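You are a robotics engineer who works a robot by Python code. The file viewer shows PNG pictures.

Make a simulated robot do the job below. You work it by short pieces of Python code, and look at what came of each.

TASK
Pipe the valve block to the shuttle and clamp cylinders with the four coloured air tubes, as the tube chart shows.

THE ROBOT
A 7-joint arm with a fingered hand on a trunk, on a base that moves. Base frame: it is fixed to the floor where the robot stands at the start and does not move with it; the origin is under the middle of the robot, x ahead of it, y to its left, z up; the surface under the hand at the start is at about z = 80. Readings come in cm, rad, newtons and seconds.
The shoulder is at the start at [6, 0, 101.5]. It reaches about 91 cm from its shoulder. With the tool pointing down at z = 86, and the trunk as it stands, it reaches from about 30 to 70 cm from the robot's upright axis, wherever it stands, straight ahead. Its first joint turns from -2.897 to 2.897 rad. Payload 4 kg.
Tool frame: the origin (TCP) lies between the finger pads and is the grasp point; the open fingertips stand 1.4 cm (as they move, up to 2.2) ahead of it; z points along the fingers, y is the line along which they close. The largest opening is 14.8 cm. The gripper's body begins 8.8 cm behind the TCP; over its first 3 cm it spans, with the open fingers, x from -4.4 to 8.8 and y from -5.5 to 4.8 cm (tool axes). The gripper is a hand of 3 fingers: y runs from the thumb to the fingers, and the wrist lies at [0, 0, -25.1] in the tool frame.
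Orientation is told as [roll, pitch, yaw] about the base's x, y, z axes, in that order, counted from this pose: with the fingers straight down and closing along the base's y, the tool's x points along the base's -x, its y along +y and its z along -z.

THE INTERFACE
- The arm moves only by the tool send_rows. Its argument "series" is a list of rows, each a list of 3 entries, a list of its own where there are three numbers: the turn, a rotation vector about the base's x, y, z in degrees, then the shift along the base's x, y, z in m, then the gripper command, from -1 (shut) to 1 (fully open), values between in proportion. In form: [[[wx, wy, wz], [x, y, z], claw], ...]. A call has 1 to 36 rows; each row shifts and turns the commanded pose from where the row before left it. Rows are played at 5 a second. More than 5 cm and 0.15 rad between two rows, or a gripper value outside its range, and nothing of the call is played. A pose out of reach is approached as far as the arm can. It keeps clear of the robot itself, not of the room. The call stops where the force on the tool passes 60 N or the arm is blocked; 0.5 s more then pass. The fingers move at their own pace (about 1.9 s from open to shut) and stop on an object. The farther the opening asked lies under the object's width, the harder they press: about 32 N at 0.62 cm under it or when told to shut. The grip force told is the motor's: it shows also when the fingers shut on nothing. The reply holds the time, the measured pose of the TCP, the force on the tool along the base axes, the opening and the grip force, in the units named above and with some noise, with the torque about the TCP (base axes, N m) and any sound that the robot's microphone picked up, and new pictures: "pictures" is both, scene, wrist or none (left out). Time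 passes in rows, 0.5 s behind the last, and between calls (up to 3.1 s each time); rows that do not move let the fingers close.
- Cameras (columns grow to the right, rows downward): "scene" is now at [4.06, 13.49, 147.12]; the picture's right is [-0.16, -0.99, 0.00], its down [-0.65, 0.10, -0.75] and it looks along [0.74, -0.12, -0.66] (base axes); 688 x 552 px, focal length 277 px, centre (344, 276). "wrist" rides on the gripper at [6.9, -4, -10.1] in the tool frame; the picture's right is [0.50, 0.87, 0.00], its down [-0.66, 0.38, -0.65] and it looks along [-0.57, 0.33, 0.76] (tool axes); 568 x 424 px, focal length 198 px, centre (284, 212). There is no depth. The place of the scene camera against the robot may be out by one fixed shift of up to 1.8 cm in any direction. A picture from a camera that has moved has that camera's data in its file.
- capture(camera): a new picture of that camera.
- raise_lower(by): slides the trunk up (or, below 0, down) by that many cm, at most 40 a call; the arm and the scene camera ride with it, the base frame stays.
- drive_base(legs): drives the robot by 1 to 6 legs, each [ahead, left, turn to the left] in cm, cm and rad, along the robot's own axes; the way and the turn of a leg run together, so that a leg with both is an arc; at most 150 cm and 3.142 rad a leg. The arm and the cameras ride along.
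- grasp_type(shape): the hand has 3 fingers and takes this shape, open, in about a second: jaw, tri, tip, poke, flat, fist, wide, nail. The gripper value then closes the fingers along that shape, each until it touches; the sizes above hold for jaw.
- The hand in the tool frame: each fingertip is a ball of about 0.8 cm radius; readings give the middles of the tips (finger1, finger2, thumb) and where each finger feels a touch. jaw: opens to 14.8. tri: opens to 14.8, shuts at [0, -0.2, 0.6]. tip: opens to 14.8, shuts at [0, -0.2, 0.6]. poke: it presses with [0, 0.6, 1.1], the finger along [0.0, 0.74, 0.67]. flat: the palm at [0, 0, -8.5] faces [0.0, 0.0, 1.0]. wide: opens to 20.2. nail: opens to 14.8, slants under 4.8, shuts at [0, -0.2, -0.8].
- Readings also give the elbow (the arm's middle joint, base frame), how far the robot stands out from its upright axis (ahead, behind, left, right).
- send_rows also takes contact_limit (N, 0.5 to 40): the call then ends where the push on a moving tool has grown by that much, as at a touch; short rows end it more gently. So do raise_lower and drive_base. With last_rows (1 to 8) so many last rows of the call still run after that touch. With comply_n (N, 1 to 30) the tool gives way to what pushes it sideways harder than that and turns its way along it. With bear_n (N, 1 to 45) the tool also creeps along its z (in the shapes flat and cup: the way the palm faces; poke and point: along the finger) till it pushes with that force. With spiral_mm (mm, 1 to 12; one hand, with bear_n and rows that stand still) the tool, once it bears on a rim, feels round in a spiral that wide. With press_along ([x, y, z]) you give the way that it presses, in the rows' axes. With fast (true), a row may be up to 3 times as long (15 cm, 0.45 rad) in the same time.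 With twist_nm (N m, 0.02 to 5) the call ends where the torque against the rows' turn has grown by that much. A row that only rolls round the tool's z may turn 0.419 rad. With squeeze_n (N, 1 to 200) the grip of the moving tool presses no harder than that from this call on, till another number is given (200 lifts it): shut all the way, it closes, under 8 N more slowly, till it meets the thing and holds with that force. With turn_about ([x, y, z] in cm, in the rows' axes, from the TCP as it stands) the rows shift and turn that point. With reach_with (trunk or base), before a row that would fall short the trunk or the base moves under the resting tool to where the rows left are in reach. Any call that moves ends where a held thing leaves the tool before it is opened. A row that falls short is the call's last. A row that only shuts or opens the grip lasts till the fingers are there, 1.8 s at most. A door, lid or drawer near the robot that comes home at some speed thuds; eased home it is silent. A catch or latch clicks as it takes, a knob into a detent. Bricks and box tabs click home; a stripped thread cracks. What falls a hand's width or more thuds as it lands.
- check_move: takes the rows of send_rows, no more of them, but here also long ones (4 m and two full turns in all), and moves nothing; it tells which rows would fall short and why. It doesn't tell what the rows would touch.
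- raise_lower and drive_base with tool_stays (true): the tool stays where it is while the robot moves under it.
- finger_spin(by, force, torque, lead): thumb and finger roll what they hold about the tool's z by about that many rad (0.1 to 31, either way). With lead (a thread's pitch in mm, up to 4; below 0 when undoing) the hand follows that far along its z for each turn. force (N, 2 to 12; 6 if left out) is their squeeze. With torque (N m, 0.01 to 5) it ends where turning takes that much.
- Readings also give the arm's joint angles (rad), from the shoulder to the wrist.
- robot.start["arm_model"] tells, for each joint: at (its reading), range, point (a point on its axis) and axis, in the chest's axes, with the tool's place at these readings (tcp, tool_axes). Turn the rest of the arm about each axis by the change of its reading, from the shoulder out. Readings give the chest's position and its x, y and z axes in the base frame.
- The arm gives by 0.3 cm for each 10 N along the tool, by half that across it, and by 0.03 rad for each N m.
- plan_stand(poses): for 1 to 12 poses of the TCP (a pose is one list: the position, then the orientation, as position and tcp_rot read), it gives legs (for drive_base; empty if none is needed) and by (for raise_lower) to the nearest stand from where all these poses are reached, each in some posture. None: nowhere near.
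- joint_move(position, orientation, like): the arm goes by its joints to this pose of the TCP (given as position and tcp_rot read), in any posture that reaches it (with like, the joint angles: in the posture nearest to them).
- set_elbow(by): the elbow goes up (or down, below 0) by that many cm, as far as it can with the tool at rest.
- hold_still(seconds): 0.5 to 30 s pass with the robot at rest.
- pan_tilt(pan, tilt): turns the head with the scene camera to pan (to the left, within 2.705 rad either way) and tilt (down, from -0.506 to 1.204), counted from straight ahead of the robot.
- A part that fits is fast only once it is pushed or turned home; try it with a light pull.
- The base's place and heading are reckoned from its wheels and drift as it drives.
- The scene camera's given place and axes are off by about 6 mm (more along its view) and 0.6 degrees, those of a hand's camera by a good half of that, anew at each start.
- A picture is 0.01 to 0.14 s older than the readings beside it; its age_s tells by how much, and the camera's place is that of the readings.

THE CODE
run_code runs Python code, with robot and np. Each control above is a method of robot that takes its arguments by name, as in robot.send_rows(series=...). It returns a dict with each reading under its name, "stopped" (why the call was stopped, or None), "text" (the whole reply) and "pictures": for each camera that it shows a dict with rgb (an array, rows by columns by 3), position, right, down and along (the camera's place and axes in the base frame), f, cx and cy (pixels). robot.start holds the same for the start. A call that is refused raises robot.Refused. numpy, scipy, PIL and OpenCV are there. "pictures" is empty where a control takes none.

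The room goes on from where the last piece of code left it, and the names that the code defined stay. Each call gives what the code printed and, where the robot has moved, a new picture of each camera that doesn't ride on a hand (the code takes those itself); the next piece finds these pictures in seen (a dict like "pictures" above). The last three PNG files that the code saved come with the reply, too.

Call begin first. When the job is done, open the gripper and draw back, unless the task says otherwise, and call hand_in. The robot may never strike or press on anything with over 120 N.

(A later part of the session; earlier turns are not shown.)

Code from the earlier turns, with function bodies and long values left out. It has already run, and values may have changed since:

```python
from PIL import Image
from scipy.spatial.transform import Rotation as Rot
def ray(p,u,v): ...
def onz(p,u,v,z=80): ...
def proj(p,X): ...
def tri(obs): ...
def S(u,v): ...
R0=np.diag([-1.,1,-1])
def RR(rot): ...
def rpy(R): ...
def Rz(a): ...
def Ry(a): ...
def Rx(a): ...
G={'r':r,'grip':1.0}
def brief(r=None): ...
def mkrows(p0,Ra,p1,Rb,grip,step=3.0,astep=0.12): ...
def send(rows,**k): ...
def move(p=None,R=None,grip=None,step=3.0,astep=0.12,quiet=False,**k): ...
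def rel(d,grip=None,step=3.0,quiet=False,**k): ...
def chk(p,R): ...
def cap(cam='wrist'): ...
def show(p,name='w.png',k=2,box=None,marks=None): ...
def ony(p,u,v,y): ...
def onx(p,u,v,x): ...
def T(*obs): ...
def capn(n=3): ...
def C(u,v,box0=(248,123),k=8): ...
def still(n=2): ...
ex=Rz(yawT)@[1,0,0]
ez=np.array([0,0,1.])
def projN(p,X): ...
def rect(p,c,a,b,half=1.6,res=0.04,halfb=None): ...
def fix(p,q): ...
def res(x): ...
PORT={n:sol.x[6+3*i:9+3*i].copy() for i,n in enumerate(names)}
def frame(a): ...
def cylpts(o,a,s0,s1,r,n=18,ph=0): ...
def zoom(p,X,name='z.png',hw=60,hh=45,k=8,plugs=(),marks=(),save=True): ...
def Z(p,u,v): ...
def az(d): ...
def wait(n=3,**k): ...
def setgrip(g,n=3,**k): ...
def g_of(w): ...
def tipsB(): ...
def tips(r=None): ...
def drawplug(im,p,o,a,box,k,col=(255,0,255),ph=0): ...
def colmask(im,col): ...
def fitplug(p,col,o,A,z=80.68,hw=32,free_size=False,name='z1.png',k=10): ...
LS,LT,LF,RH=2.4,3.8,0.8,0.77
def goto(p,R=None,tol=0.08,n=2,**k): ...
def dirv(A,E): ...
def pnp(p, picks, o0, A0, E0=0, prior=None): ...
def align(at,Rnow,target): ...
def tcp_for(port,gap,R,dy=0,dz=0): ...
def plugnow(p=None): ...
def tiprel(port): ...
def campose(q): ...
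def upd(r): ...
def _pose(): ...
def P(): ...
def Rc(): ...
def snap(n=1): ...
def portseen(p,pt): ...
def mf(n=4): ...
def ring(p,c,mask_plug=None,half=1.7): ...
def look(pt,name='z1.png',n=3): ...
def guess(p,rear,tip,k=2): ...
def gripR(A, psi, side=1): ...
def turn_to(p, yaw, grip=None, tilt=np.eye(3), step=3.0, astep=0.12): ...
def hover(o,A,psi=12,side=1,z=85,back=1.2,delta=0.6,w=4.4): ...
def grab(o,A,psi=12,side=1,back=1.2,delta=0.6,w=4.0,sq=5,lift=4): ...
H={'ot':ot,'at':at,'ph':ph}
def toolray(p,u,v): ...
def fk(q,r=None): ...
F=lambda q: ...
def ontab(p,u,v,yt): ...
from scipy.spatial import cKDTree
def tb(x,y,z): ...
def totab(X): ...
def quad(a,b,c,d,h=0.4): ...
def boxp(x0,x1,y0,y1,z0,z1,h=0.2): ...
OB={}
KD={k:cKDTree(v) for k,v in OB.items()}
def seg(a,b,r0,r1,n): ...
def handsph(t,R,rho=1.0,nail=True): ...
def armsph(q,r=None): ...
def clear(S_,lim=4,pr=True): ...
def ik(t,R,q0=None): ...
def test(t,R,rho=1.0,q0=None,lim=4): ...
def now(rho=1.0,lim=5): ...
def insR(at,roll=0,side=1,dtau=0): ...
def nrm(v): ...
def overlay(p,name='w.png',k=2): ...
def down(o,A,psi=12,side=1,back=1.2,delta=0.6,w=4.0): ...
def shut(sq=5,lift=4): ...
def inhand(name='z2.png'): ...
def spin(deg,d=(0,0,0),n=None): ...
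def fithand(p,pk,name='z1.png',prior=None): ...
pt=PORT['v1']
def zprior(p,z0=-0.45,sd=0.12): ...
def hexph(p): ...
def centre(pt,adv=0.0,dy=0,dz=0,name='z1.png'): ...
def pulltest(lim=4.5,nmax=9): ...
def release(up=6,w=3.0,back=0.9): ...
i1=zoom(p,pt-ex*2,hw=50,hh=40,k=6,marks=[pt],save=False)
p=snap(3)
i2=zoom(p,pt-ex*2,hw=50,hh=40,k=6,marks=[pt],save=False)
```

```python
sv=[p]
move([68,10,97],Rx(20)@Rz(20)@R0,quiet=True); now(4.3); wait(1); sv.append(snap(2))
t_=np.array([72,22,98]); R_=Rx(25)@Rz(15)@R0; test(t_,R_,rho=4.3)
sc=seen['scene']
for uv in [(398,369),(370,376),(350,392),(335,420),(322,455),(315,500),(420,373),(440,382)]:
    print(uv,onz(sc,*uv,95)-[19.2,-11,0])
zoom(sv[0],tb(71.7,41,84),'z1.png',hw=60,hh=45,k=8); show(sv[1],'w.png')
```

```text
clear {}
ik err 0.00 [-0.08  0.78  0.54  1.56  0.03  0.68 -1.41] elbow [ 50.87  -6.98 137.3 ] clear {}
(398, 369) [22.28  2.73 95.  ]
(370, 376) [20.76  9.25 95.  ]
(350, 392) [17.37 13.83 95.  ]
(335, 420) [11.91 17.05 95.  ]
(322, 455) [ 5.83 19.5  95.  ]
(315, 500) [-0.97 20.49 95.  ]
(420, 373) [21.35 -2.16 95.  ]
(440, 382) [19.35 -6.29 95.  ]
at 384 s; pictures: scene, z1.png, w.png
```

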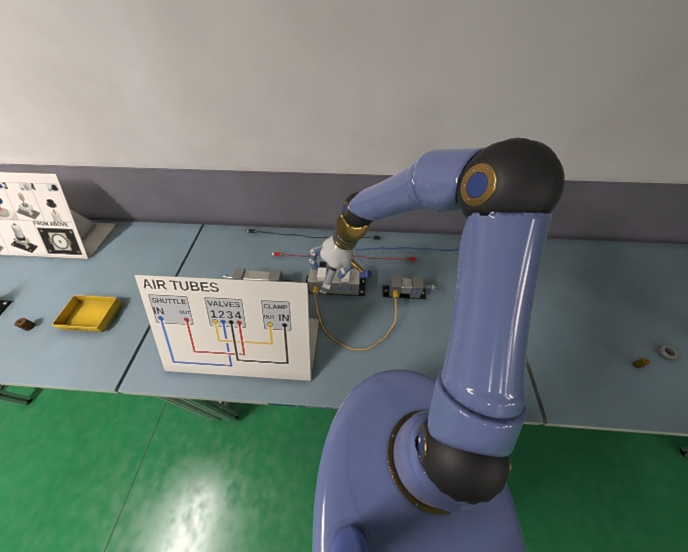

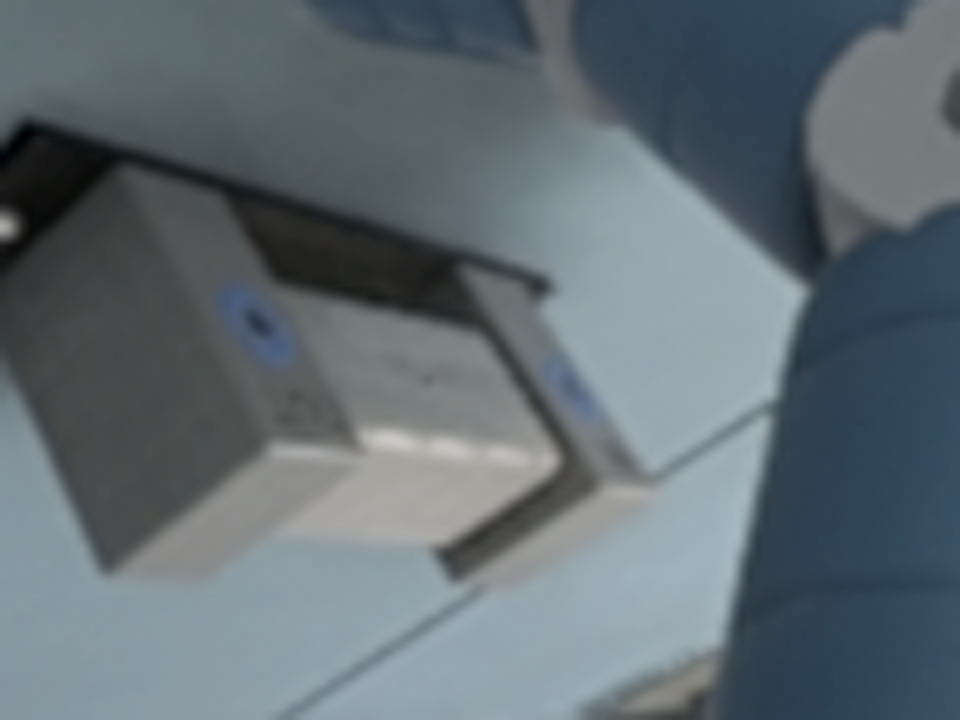

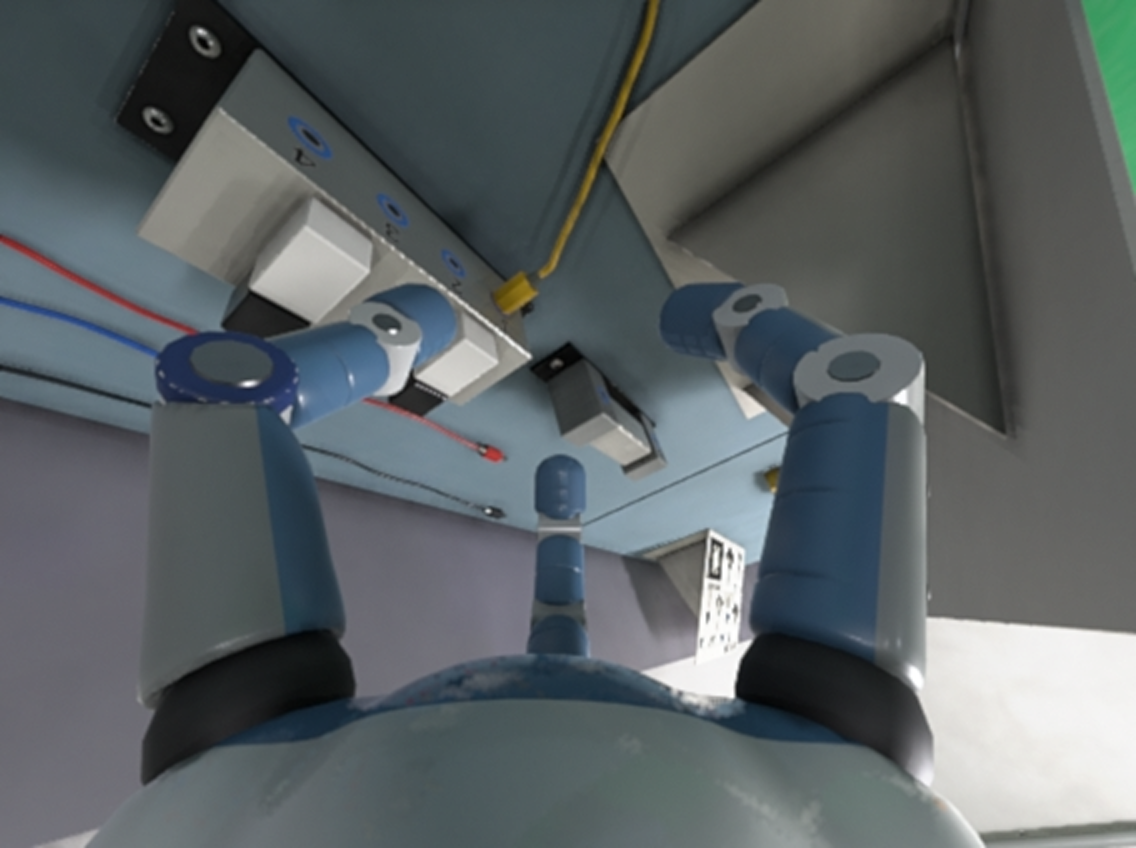

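```python
q=sv[0]
for uv in [(257,322),(572,388)]:
    X=onz(q,*Z(q,*uv),84.0); print(totab(X))
q=sv[1]
print('rib top',ontab(q,1015/2,437/2,26.5),'foot',ontab(q,668/2,240/2,26.5),totab(onz(q,668/2,240/2,80.3)))
for uv in [(930,617),(1130,630)]:
    print([totab(onz(q,uv[0]/2,uv[1]/2,z)) for z in (105.5,106.5)], q['position'])
def testat(base,t,R,rho=1.0,q0=(-0.3,0.8,0,1.6,0,0.6,-1.3),lim=6):
    sv_=G['r']; r=dict(sv_); r['chest position']=[base[0],base[1],115.4]; G['r']=r
    try: return test(t,R,rho,q0=q0,lim=lim)
    finally: G['r']=sv_
for nm,yy in (('sOUT',33),('sIN',48.5)):
    for roll in (0,20):
        R=insR(H['at'],roll)
        for gap in (-1.5,2):
            print(nm,roll,gap,end=' '); testat((25,3),tcp_for(tb(71.7,yy,84),gap,R),R,q0=(-0.7,0.9,0,1.3,0,0.6,-1.0))
```

```text
[71.79 33.04 84.  ]
[71.84 45.46 84.  ]
rib top [ 54.85  26.5  100.63] foot [61.11 26.5  79.94] [61.14 26.2  80.3 ]
[array([ 60.41,  29.53, 105.5 ]), array([ 57.77,  54.79, 106.5 ])] [ 63.14   1.33 104.56]
[array([ 60.31,  13.92, 105.5 ]), array([ 57.57,  22.61, 106.5 ])] [ 63.14   1.33 104.56]
sOUT 0 -1.5 ik err 0.00 [-0.63  0.84 -0.04  1.81  0.    0.46 -1.01] elbow [ 53.33  18.9  135.27] clear {'palm-chart': 5.9, 'palm-shuttle': 4.9, 'cam-chart': 1.4, 'f1-shuttle': 3.7, 'f2-shuttle': -0.7, 'th-shuttle': 2.5, 'fore-chart': 5.6}
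sOUT 0 2 ik err 0.01 [-0.69  0.79 -0.05  1.92  0.01  0.39 -0.96] elbow [ 51.7   19.59 136.43] clear {'palm-chart': 2.4, 'cam-chart': -0.8, 'f2-shuttle': 2.2, 'th-chart': 4.9, 'th-shuttle': 5.9, 'fore-chart': 2.8}
sOUT 20 -1.5 ik err 0.01 [-0.1   0.85  0.41  1.99 -0.03  0.16 -1.23] elbow [ 58.29   6.97 135.06] clear {'palm-chart': 5.5, 'palm-shuttle': 4.4, 'cam-chart': 0.7, 'f1-shuttle': 3.7, 'f2-shuttle': -0.4, 'th-valve': 5.3, 'th-shuttle': 2.5, 'fore-chart': 5.8}
sOUT 20 2 ik err 0.01 [-0.13  0.81  0.41  2.1  -0.06  0.07 -1.15] elbow [ 57.42   7.63 136.07] clear {'palm-chart': 2.2, 'cam-chart': -1.2, 'f1-chart': 4.8, 'f2-shuttle': 2.6, 'th-chart': 4.3, 'th-shuttle': 6.0, 'fore-chart': 2.6}
sIN 0 -1.5 ik err 0.00 [-0.85  1.06 -0.05  1.29  0.01  0.76 -0.8 ] elbow [ 51.95  26.08 128.59] clear {'palm-chart': 5.5, 'palm-shuttle': 4.9, 'cam-chart': 5.1, 'f1-chart': 3.0, 'f1-shuttle': 3.7, 'f2-shuttle': -0.7, 'th-shuttle': 2.3, 'fore-chart': 4.8}
sIN 0 2 ik err 0.00 [-0.9   1.01 -0.06  1.41  0.02  0.7  -0.75] elbow [ 50.16  26.62 130.25] clear {'palm-chart': 2.1, 'cam-chart': 4.1, 'f1-chart': -0.4, 'f2-chart': 4.5, 'f2-shuttle': 2.2, 'th-chart': 4.4, 'th-shuttle': 5.8, 'fore-chart': 2.2}
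sIN 20 -1.5 ik err 0.01 [-0.54  0.97  0.24  1.6   0.11  0.32 -1.05] elbow [ 56.12  18.92 131.58] clear {'palm-chart': 5.8, 'palm-shuttle': 4.4, 'f1-chart': 3.2, 'f1-shuttle': 3.7, 'f2-shuttle': -0.4, 'th-shuttle': 2.2, 'fore-chart': 5.3}
sIN 20 2 ik err 0.01 [-0.58  0.92  0.24  1.71  0.11  0.25 -1.  ] elbow [ 54.82  19.52 132.89] clear {'palm-chart': 2.3, 'cam-chart': 5.1, 'f1-chart': 0.0, 'f2-chart': 4.7, 'f2-shuttle': 2.6, 'th-chart': 4.4, 'th-shuttle': 5.7, 'fore-chart': 2.3}
at 384 s; pictures: none, as the robot has not moved
```

```python
move([68,-10,104],Rz(-34)@R0,quiet=True); G['yaw']=-34
r=upd(robot.drive_base(legs=[[5.8,14,0]],contact_limit=10)); brief(); print(r['robot x, y, heading'],r['chest position']); now()
sv=[]
for pos,R in [([64,0,92],Rz(-34)),([62,-10,92],Rz(-34)),([64,-14,92],Rz(-10))]:
    test(pos,R@R0,rho=4.3); move(pos,R@R0,quiet=True); wait(1); sv.append(snap(2))
for q in sv:
    for n in ('cIN','v4','v3','v2'):
        X,sc_=ring(q,PORT[n])
        if sc_>0.8: print(n,totab(X)-totab(PORT[n]),round(sc_,2))
show(sv[0],'w.png',marks=list(PORT.values()))
```

```text
t 389.7 pos [73.68, 3.99, 103.93] rot [-0.002, -0.001, -0.603] F [-0.7, -0.2, 0.0] T [0.0, 0.01, 0.0] w 7.07 ff 0.2 stop None
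[24.98, 3.09, -0.007] [25.01, 3.12, 115.52]
clear {}
ik err 0.01 [ 0.21  0.41  0.14  2.32 -0.14  0.43 -0.94] elbow [ 47.36  -0.1  145.03] clear {}
ik err 0.01 [ 0.52  0.42  0.14  2.3  -0.13  0.43 -1.25] elbow [ 45.89  -4.92 144.88] clear {}
ik err 0.00 [ 0.68  0.49  0.24  2.17 -0.23  0.51 -1.66] elbow [ 46.14  -8.21 143.64] clear {}
v4 [-0.   -0.02 -0.34] 0.89
v3 [ 0.    0.02 -0.32] 0.89
v2 [ 0.    0.02 -0.28] 0.89
cIN [ 0.   -0.1  -0.08] 0.88
cIN [-0.    0.04  0.02] 0.89
at 395 s; pictures: scene, w.png
```

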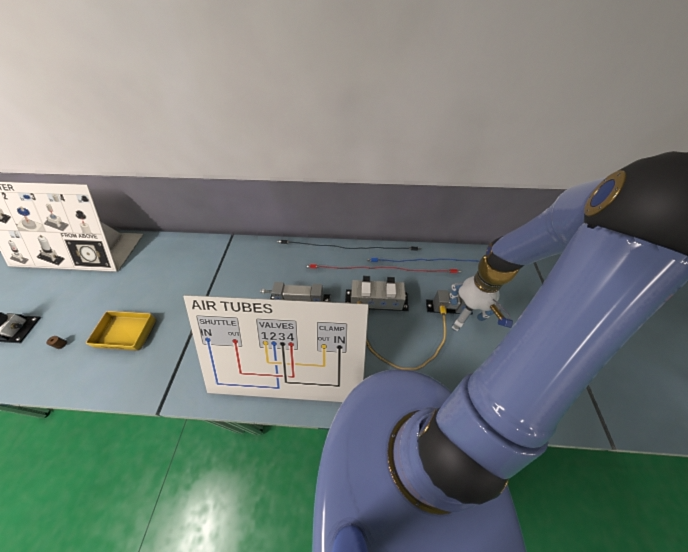

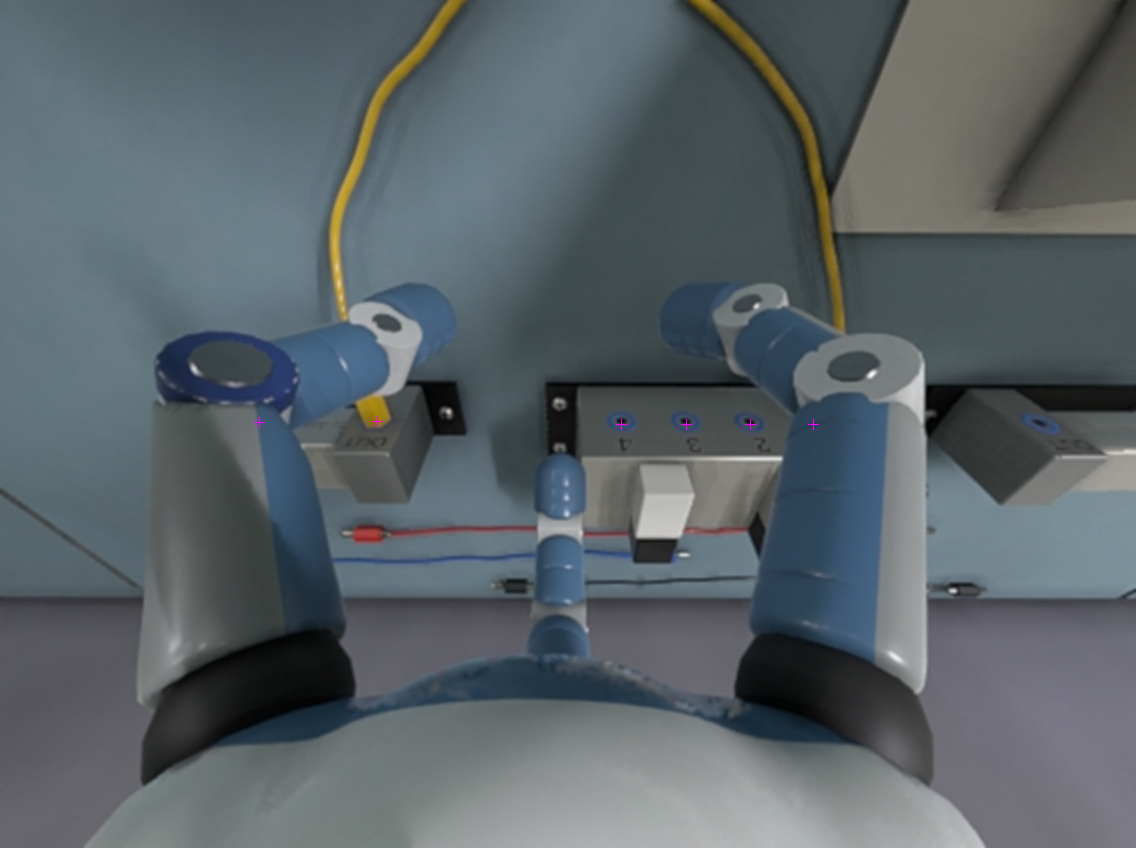

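```python
def safe(p,R=None,rho=None,minc=1.0,grip=None,step=2.0,astep=0.1,n=4,**k):
    """move in a few checked legs"""
    R=Rc() if R is None else R; rho=rho or G['r']['grip_width']/2+0.8
    p0,Ra=P(),Rc(); p=np.array(p,float); w=Rot.from_matrix(R@Ra.T).as_rotvec(); q=G['r']['joint angles']; worst={}
    for f in np.linspace(0,1,13)[1:]:
        t=p0+f*(p-p0); Rf=Rot.from_rotvec(w*f).as_matrix()@Ra; q,e=ik(t,Rf,q)
        if e>0.3: raise RuntimeError('out of reach %s %.2f'%(t,e))
        for k_,v in clear({**handsph(t,Rf,rho),**armsph(q)},lim=4,pr=False).items(): worst[k_]=min(worst.get(k_,9),v)
    if worst and min(worst.values())<minc: raise RuntimeError('too close %s'%worst)
    r=move(p,R,grip=grip,step=step,astep=astep,quiet=True,**k)
    c=now_(rho); print('at',P(),'path',worst,'| now',c,'elbow',r['elbow'], r.get('out of reach, approached as far as the arm can',''))
    return r
def now_(rho=1.0,lim=4): return clear({**handsph(P(),Rc(),rho),**armsph(G['r']['joint angles'])},lim,pr=False)
safe([74,0,100],Rz(-34)@R0)
safe([76,30,100])
sv=[]
for pos,R in [([73.5,32,93],Rz(-34)),([74,41,93],Rz(-34)),([73.5,38,92],Ry(-8)@Rz(-15)),([73.5,35,92],Ry(-8)@Rz(-50))]:
    safe(pos,R@R0); wait(1); sv.append(snap(3))
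show(sv[0],'w.png'); show(sv[1],'w2.png')
PORT['sOUT']=tb(71.7,33.0,84); PORT['sIN']=tb(71.7,45.5,84)
for n in ('sOUT','sIN'):
    ob=[]
    for q in sv:
        X,sc_=ring(q,PORT[n],half=2.0); uv=proj(q,X); print(n,totab(X),round(sc_,2),totab(onz(q,*uv,84.0)))
```

```text
at [74.05  0.14 99.93] path {} | now {} elbow [48.18, -0.52, 144.29] 
at [75.74 29.91 99.97] path {} | now {} elbow [52.96, 12.21, 139.54] 
at [73.6  32.18 92.89] path {} | now {} elbow [54.31, 14.28, 137.24] 
at [73.99 40.91 93.02] path {} | now {} elbow [54.44, 19.48, 133.39] 
at [73.51 37.83 92.1 ] path {} | now {} elbow [53.33, 18.01, 136.48] 
at [73.6  34.93 91.97] path {'cam-chart': 4.0} | now {} elbow [51.65, 18.22, 137.73] 
sOUT [71.7  32.92 83.74] 0.79 [71.59 32.98 84.  ]
sOUT [71.7  32.52 83.54] 0.73 [71.5  32.84 84.  ]
sOUT [71.7  32.66 83.74] 0.88 [71.56 32.78 84.  ]
sOUT [71.7  33.8  83.76] 0.29 [71.57 33.92 84.  ]
sIN [71.7  44.86 83.16] 0.29 [71.36 44.54 84.  ]
sIN [71.7  45.22 83.8 ] 0.81 [71.61 45.23 84.  ]
sIN [71.7  45.18 83.92] 0.88 [71.66 45.16 84.  ]
sIN [71.7  45.18 84.08] 0.9 [71.74 45.2  84.  ]
at 407 s; pictures: scene, w.png, w2.png
```

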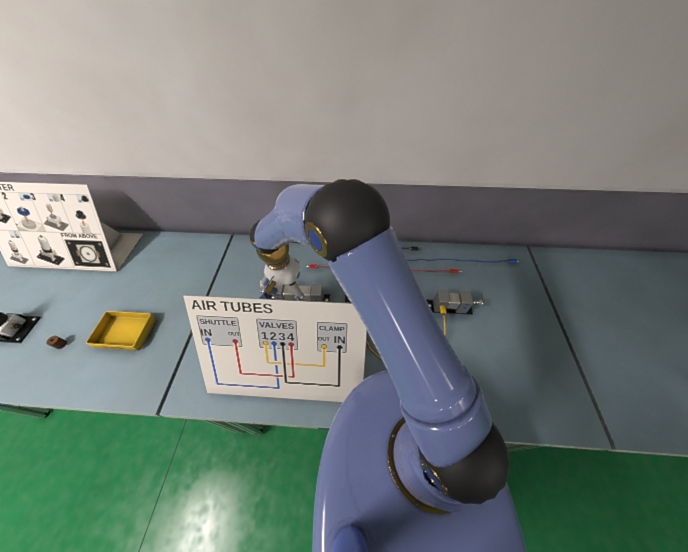

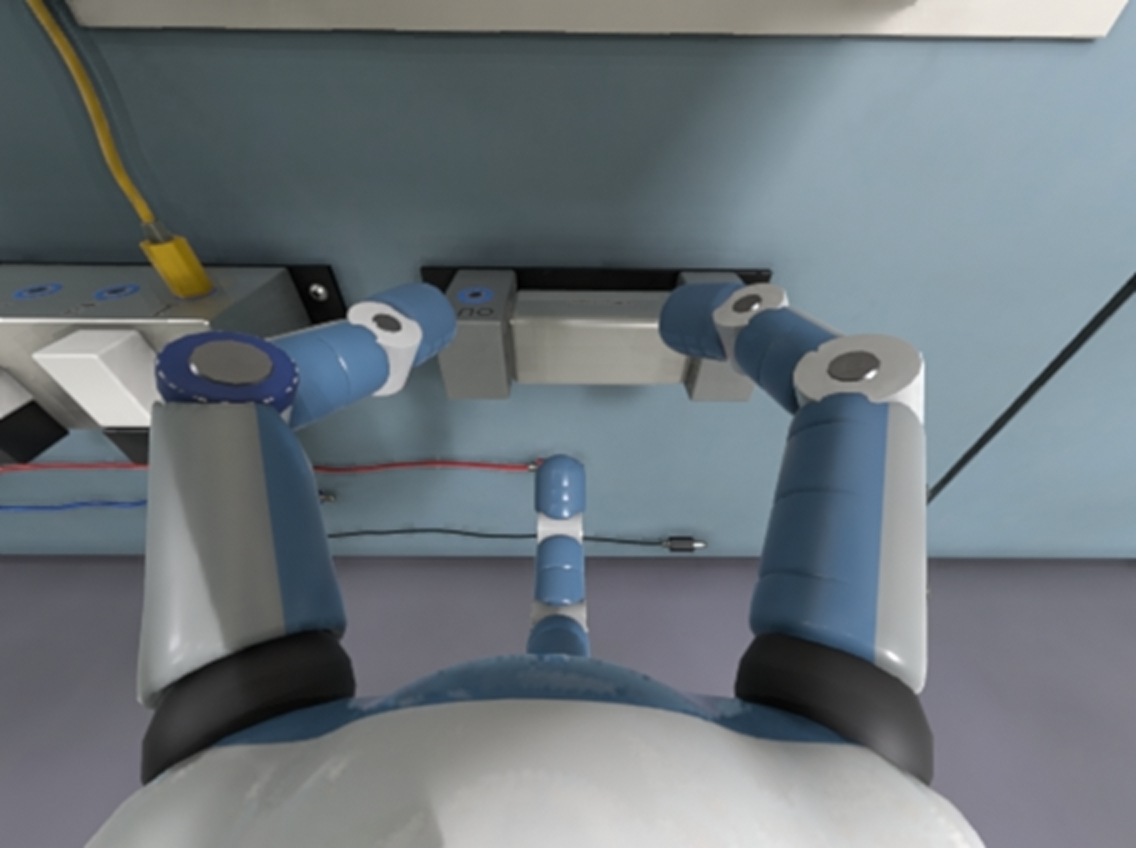

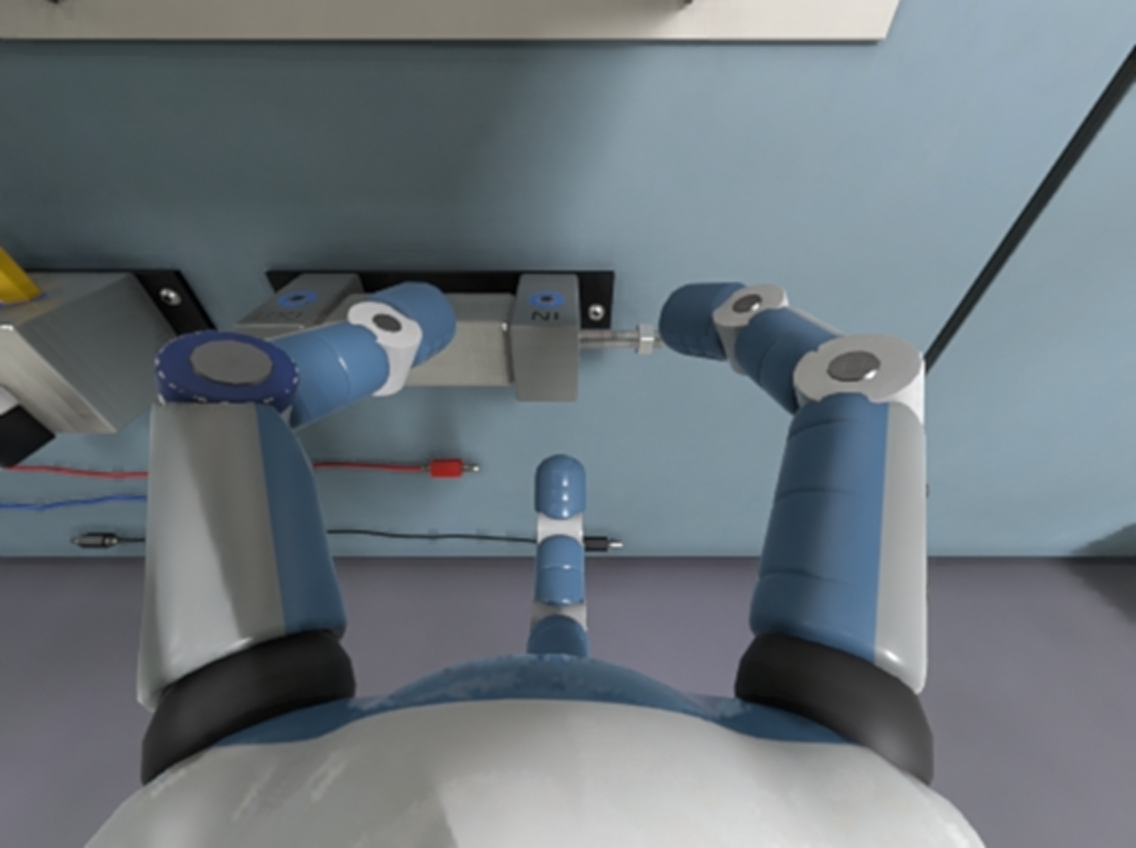

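```python
PORT['sOUT']=tb(71.57,32.85,84); PORT['sIN']=tb(71.65,45.2,84)
OB['shuttle']=np.vstack([boxp(71.57,76,31.2,34.5,80,86.75),boxp(71.65,76,43.55,46.85,80,86.75),boxp(72.1,75.5,34.5,43.55,82,85.9),boxp(73.2,74.4,46.85,52,83.4,84.6)])
KD['shuttle']=cKDTree(OB['shuttle'])
safe([76,33,101],Rz(-34)@R0); G['yaw']=-34
safe([86,8,96],Rz(0)@R0); G['yaw']=0
o,A_=np.array([93.05,6.4,80.68]),86
test([93.6,5.3,80],gripR(86,12,-1),rho=2.8)
hover(o,A_,side=-1,w=7); now(4.3)
p=snap(2); show(p,'w.png'); o,A_=fitplug(p,'b',o,A_)
```

```text
at [ 76.03  33.12 100.93] path {} | now {} elbow [52.89, 13.96, 138.81] 
at [85.87  8.02 96.07] path {} | now {} elbow [58.08, 1.16, 136.15] 
ik err 0.01 [ 0.08  1.36  0.32  0.81 -0.37  1.01 -1.53] elbow [ 64.59   1.24 119.29] clear {}
clear {'palm-wall': 4.5, 'f2-wall': 4.0}
plug rear [92.6   6.69 80.68] az 88.0 roll 0.09 [] cost 32.3
at 415 s; pictures: scene, w.png, z1.png
```

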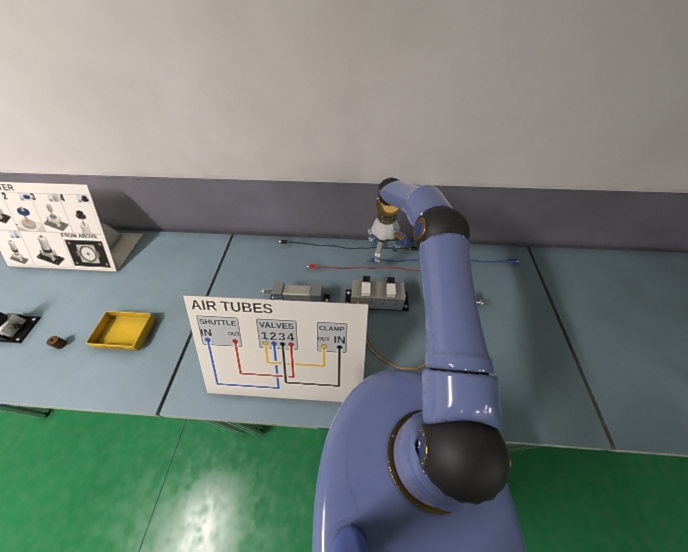

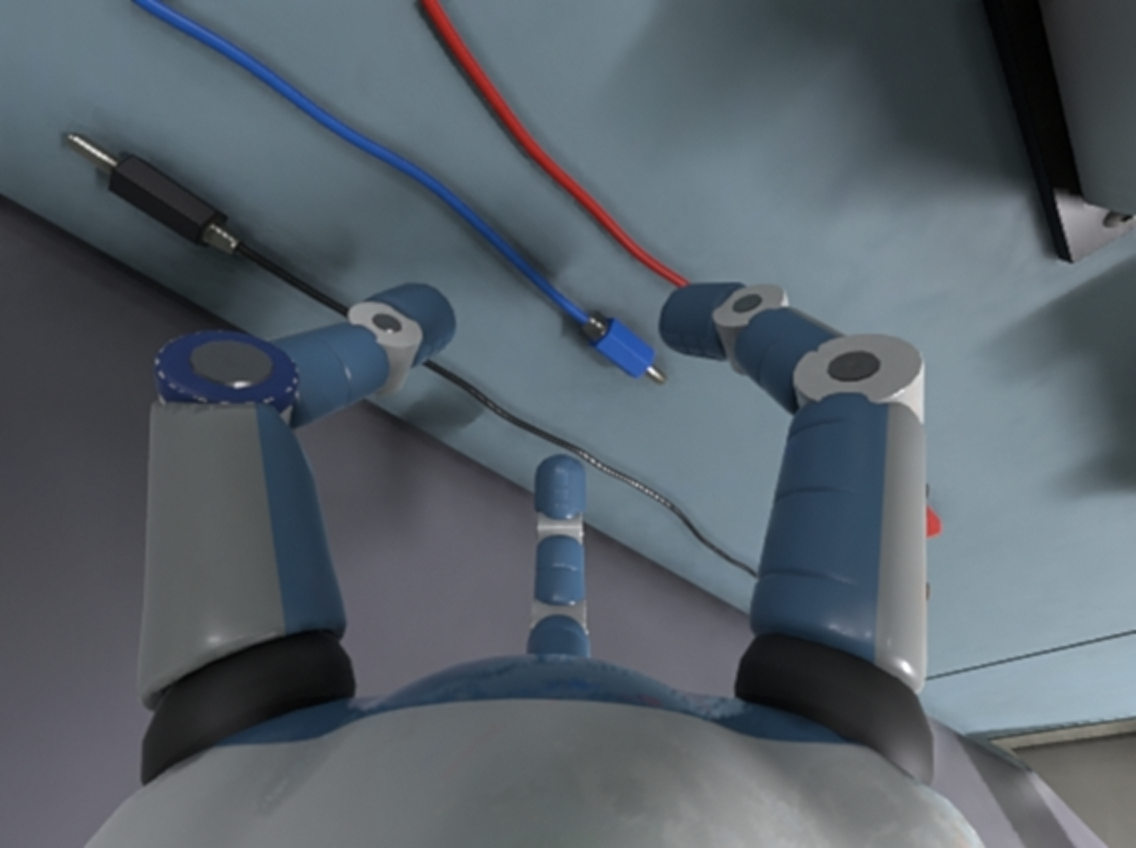

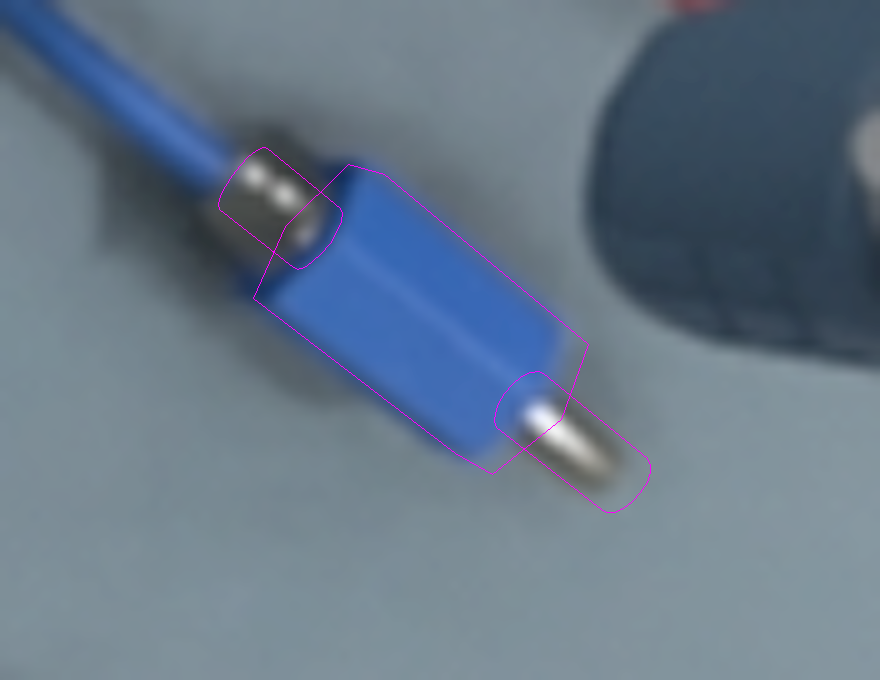

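```python
o=o-az(87)*0.18; A_=87
p=down(o,A_,psi=14,side=-1,back=1.0,delta=0.6,w=3.8); Image.open('z1.png').save('z0.png')
p=shut(lift=2)
```

```text
t 421.0 pos [92.98, 5.58, 80.14] rot [0.002, 0.002, 0.2] F [-0.2, -0.4, 0.7] T [-0.04, 0.0, 0.03] w 3.8 ff 0.1 stop stopped in row 15: the force on the tool changed by as much as was asked; the commanded pose now lies on the row's line, as far along as the tool got
    touch [None, None, [-0.08, -2.73, 0.0]]
    joints allow a turn about the tool's z of [5.061, -1.571]
    stopped in row 15 the force on the tool changed by as much as was asked; the commanded pose now lies on the row's line, as far along as the tool got
down at [92.92  5.6  79.96]
t 426.1 pos [92.91, 5.63, 79.87] rot [0.004, 0.002, 0.2] F [-1.0, -0.7, 2.8] T [0.0, 0.06, 0.02] w 0.09 ff 5.4 stop None
    mean force [-0.79, -0.2, 2.94]
    touch [[0.52, 1.03, -0.75], None, None]
    joints allow a turn about the tool's z of [5.061, -1.571]
   tips [[1.19, 0.73, -0.91], [-0.96, 0.49, -0.97], [0.07, -0.19, -0.83]] touch [[0.52, 1.03, -0.75], None, None]
t 427.8 pos [92.92, 5.68, 81.99] rot [0.002, 0.002, 0.2] F [-0.8, -0.2, -0.1] T [-0.01, 0.02, 0.0] w 0.01 ff 3.0 stop None
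    mean force [-0.03, 0.1, 0.1]
    joints allow a turn about the tool's z of [5.061, -1.571]
   tips [[1.15, 0.65, -0.85], [-1.03, 0.55, -0.86], [0.01, -0.32, -0.73]] touch None
at 428 s; pictures: scene, z0.png, z1.png, z2.png
```

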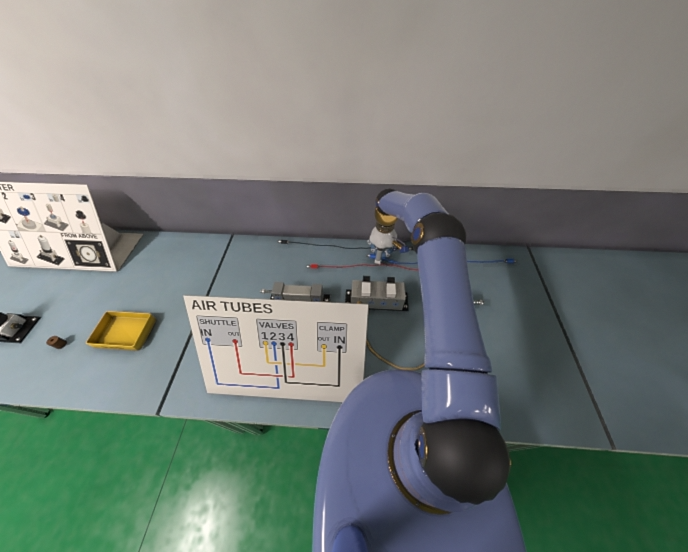

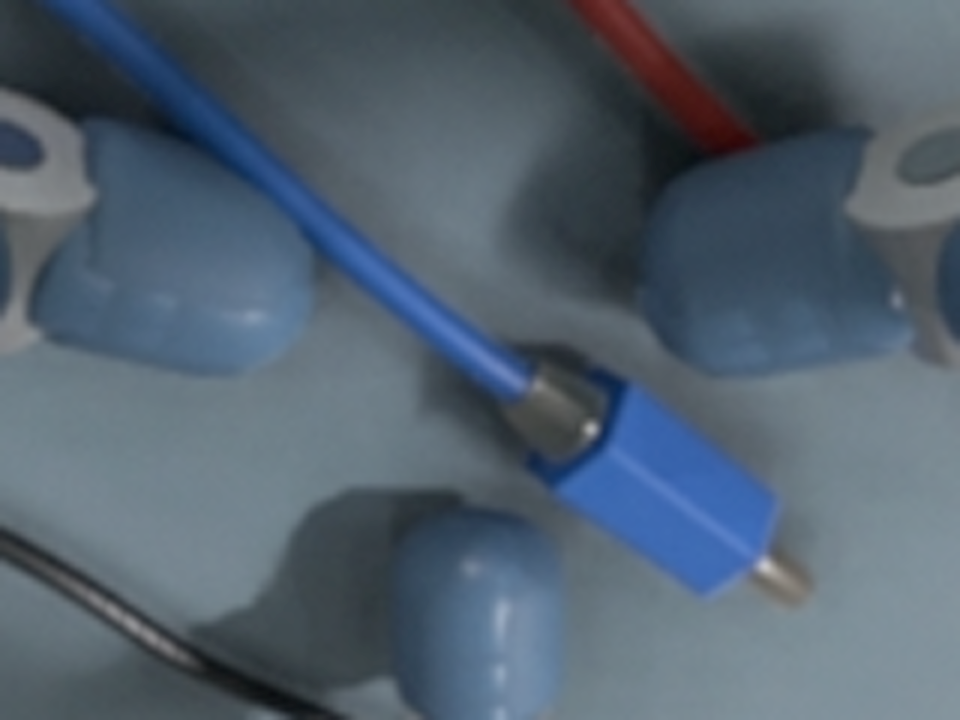

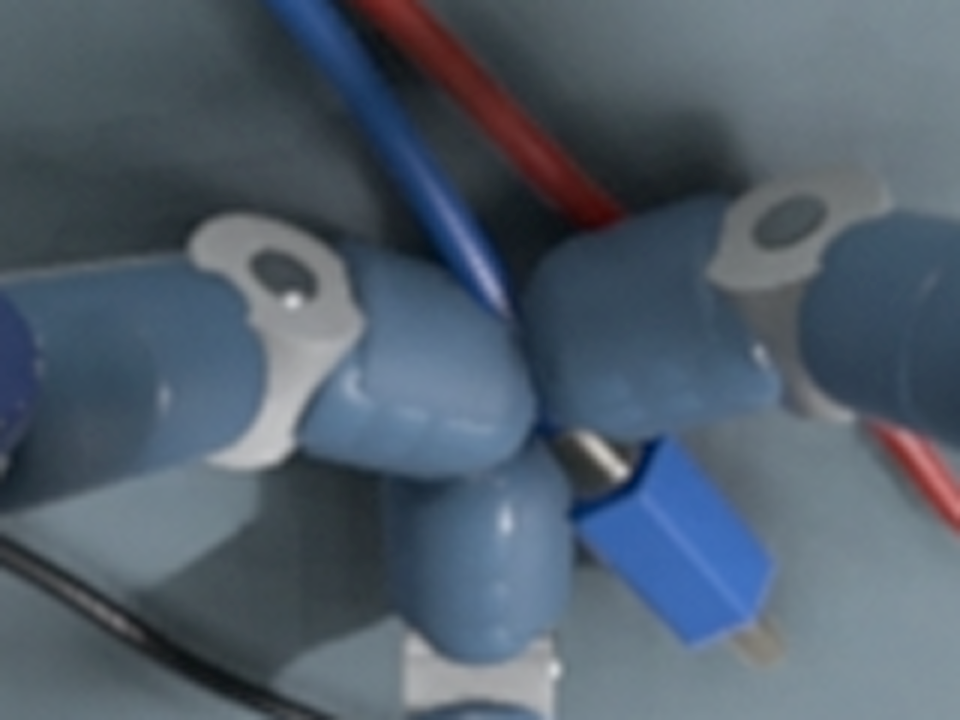

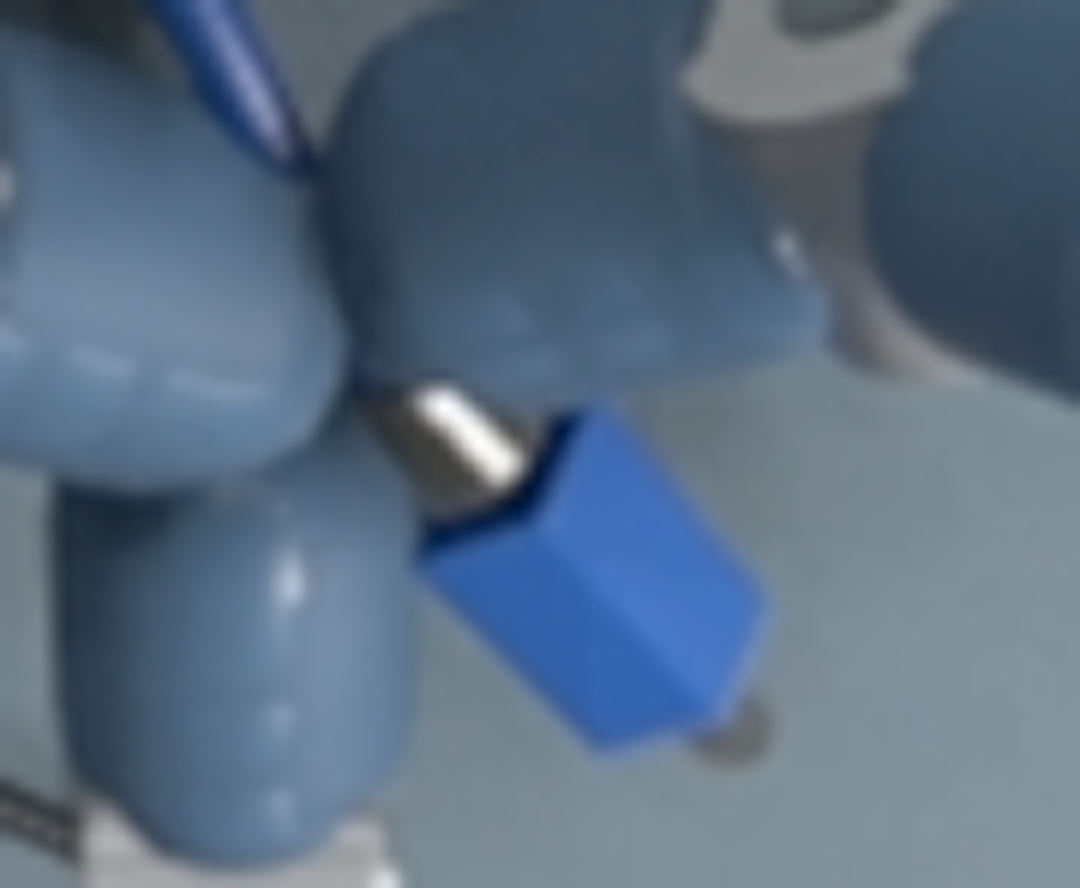

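```python
fithand(p,[(LS,0,772,608),(LS,1,722,718),(LS,2,598,760),(0,0,597,398),(0,1,543,528),(0,2,418,560)],prior=zprior(p))
for roll in (-35,-25,-15,0,15,25):
    R=insR(H['at'],roll,side=-1)
    for gap in (-1.55,1.2):
        print(roll,gap,end=' '); test(tcp_for(PORT['sIN'],gap,R),R,q0=(-0.7,0.9,0,1.3,0,0.6,0.4),lim=2.5)
```

```text
rear [92.65  7.18 82.27] az 72.4 el -11.5 rms 0.31 sd [0.06 0.07 0.1  0.57 0.71]
 in tool: rear [-0.16  1.47 -0.38] axis [-0.48  0.86  0.2 ] tip [-1.94  4.68  0.36]
 angle from finger2 31.0 tau 11.4 rear ahead 1.25
-35 -1.55 ik err 0.02 [-1.05  1.36 -0.23  0.82 -0.26  1.39  0.55] elbow [ 48.69  31.75 119.08] clear {'cam-chart': 0.1, 'f2-shuttle': -0.1, 'fore-chart': -2.0}
-35 1.2 ik err 0.01 [-1.1   1.3  -0.22  0.95 -0.26  1.34  0.6 ] elbow [ 47.17  32.35 120.97] clear {'palm-chart': 0.3, 'cam-chart': 0.0, 'f2-shuttle': 2.5, 'fore-chart': -3.4}
-25 -1.55 ik err 0.01 [-1.03  1.2  -0.2   1.1  -0.24  1.11  0.58] elbow [ 48.58  30.65 124.38] clear {'palm-chart': 2.2, 'cam-chart': -0.8, 'f2-shuttle': -0.1, 'fore-chart': 0.0}
-25 1.2 ik err 0.01 [-1.08  1.16 -0.2   1.2  -0.24  1.08  0.63] elbow [ 47.07  31.09 125.77] clear {'palm-chart': -0.5, 'cam-chart': -0.9, 'f2-shuttle': 2.4, 'fore-chart': -1.7}
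-15 -1.55 ik err 0.00 [-1.    1.08 -0.19  1.32 -0.2   0.86  0.57] elbow [ 48.71  29.02 128.23] clear {'palm-chart': 2.1, 'cam-chart': -1.4, 'f2-shuttle': -0.2, 'fore-chart': 1.3}
-15 1.2 ik err 0.00 [-1.05  1.04 -0.19  1.41 -0.2   0.82  0.62] elbow [ 47.15  29.45 129.37] clear {'palm-chart': -0.6, 'cam-chart': -2.1, 'f2-shuttle': 2.3, 'fore-chart': -0.8}
0 -1.55 ik err 0.00 [-0.91  0.95 -0.13  1.58 -0.11  0.49  0.49] elbow [ 49.69  25.95 132.13] clear {'palm-chart': 2.2, 'cam-chart': -0.5, 'f2-shuttle': 0.2, 'fore-chart': 1.9}
0 1.2 ik err 0.01 [-0.97  0.92 -0.15  1.66 -0.1   0.45  0.53] elbow [ 48.03  26.54 133.06] clear {'palm-chart': -0.5, 'cam-chart': -1.0, 'f2-shuttle': 2.4, 'fore-chart': -0.2}
15 -1.55 ik err 0.01 [-0.69  0.89  0.06  1.78 -0.04  0.15  0.34] elbow [ 52.99  21.07 133.98] clear {'palm-chart': 2.1, 'cam-chart': 1.7, 'f2-shuttle': -0.1, 'fore-chart': 1.9}
15 1.2 ik err 0.01 [-0.75  0.86  0.04  1.86 -0.03  0.1   0.37] elbow [ 51.47  21.95 134.84] clear {'palm-chart': -0.6, 'cam-chart': 1.4, 'f2-shuttle': 2.3, 'fore-chart': -0.3}
25 -1.55 ik err 0.01 [-0.46  0.91  0.27  1.88 -0.13 -0.05  0.31] elbow [ 56.45  16.36 133.53] clear {'palm-chart': 2.3, 'f2-shuttle': -0.4, 'fore-chart': 1.9}
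25 1.2 ik err 0.01 [-0.52  0.87  0.24  1.95 -0.11 -0.11  0.35] elbow [ 55.12  17.56 134.41] clear {'palm-chart': -0.3, 'f2-shuttle': 2.1, 'fore-chart': -0.6}
at 428 s; pictures: z1.png
```

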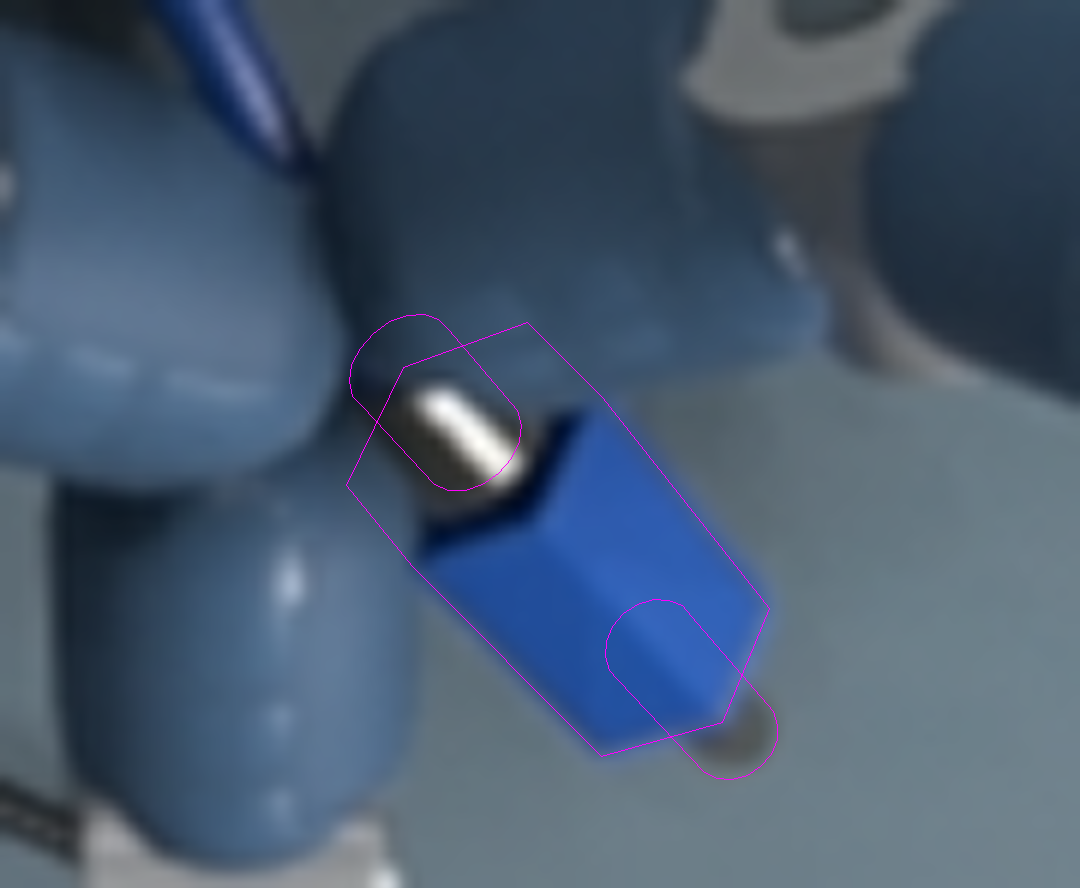

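```python
def putdown(w=4.0,up=5):
    r=rel([0,0,-(P()[2]-79.7)],step=0.2,contact_limit=2,quiet=True)
    oo,aa=plugnow()
    setgrip(g_of(w),4); rel([0,0,up],step=1.0,quiet=True); setgrip(g_of(7),3)
    return oo,np.degrees(np.arctan2(aa[1],aa[0]))
spin(-24,[0.9,2.2,0],n=8)
oo,A_=putdown()
o=oo.copy(); o[2]=80.68
test(o-az(A_),gripR(A_,14,1),rho=4.3)
G['side']=1
hover(o,A_,side=1,w=7); now(4.3); print(G['r']['joint angles'])
p=snap(2); show(p,'w.png'); o,A_=fitplug(p,'b',o,A_)
```

```text
t 432.9 pos [93.72, 7.85, 80.11] rot [0.002, -0.003, -0.224] F [0.6, -0.5, 1.1] T [0.03, -0.04, -0.01] w 0.01 ff 3.1 stop stopped in row 11: the force on the tool changed by as much as was asked; the commanded pose now lies on the row's line, as far along as the tool got
    touch [[0.44, 1.01, -0.73], None, None]
    joints allow a turn about the tool's z of [4.538, -1.92]
    stopped in row 11 the force on the tool changed by as much as was asked; the commanded pose now lies on the row's line, as far along as the tool got
ik err 0.01 [ 0.08  1.37  0.46  0.81 -0.53  1.05 -2.4 ] elbow [ 64.67   1.76 119.06] clear {'th-wall': 3.0}
clear {'th-wall': 3.4}
[0.103, 1.264, 0.492, 0.897, -0.534, 1.086, -2.405]
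plug rear [94.16  9.52 80.68] az 49.4 roll -0.15 [] cost 42.8
at 441 s; pictures: scene, w.png, z1.png
```

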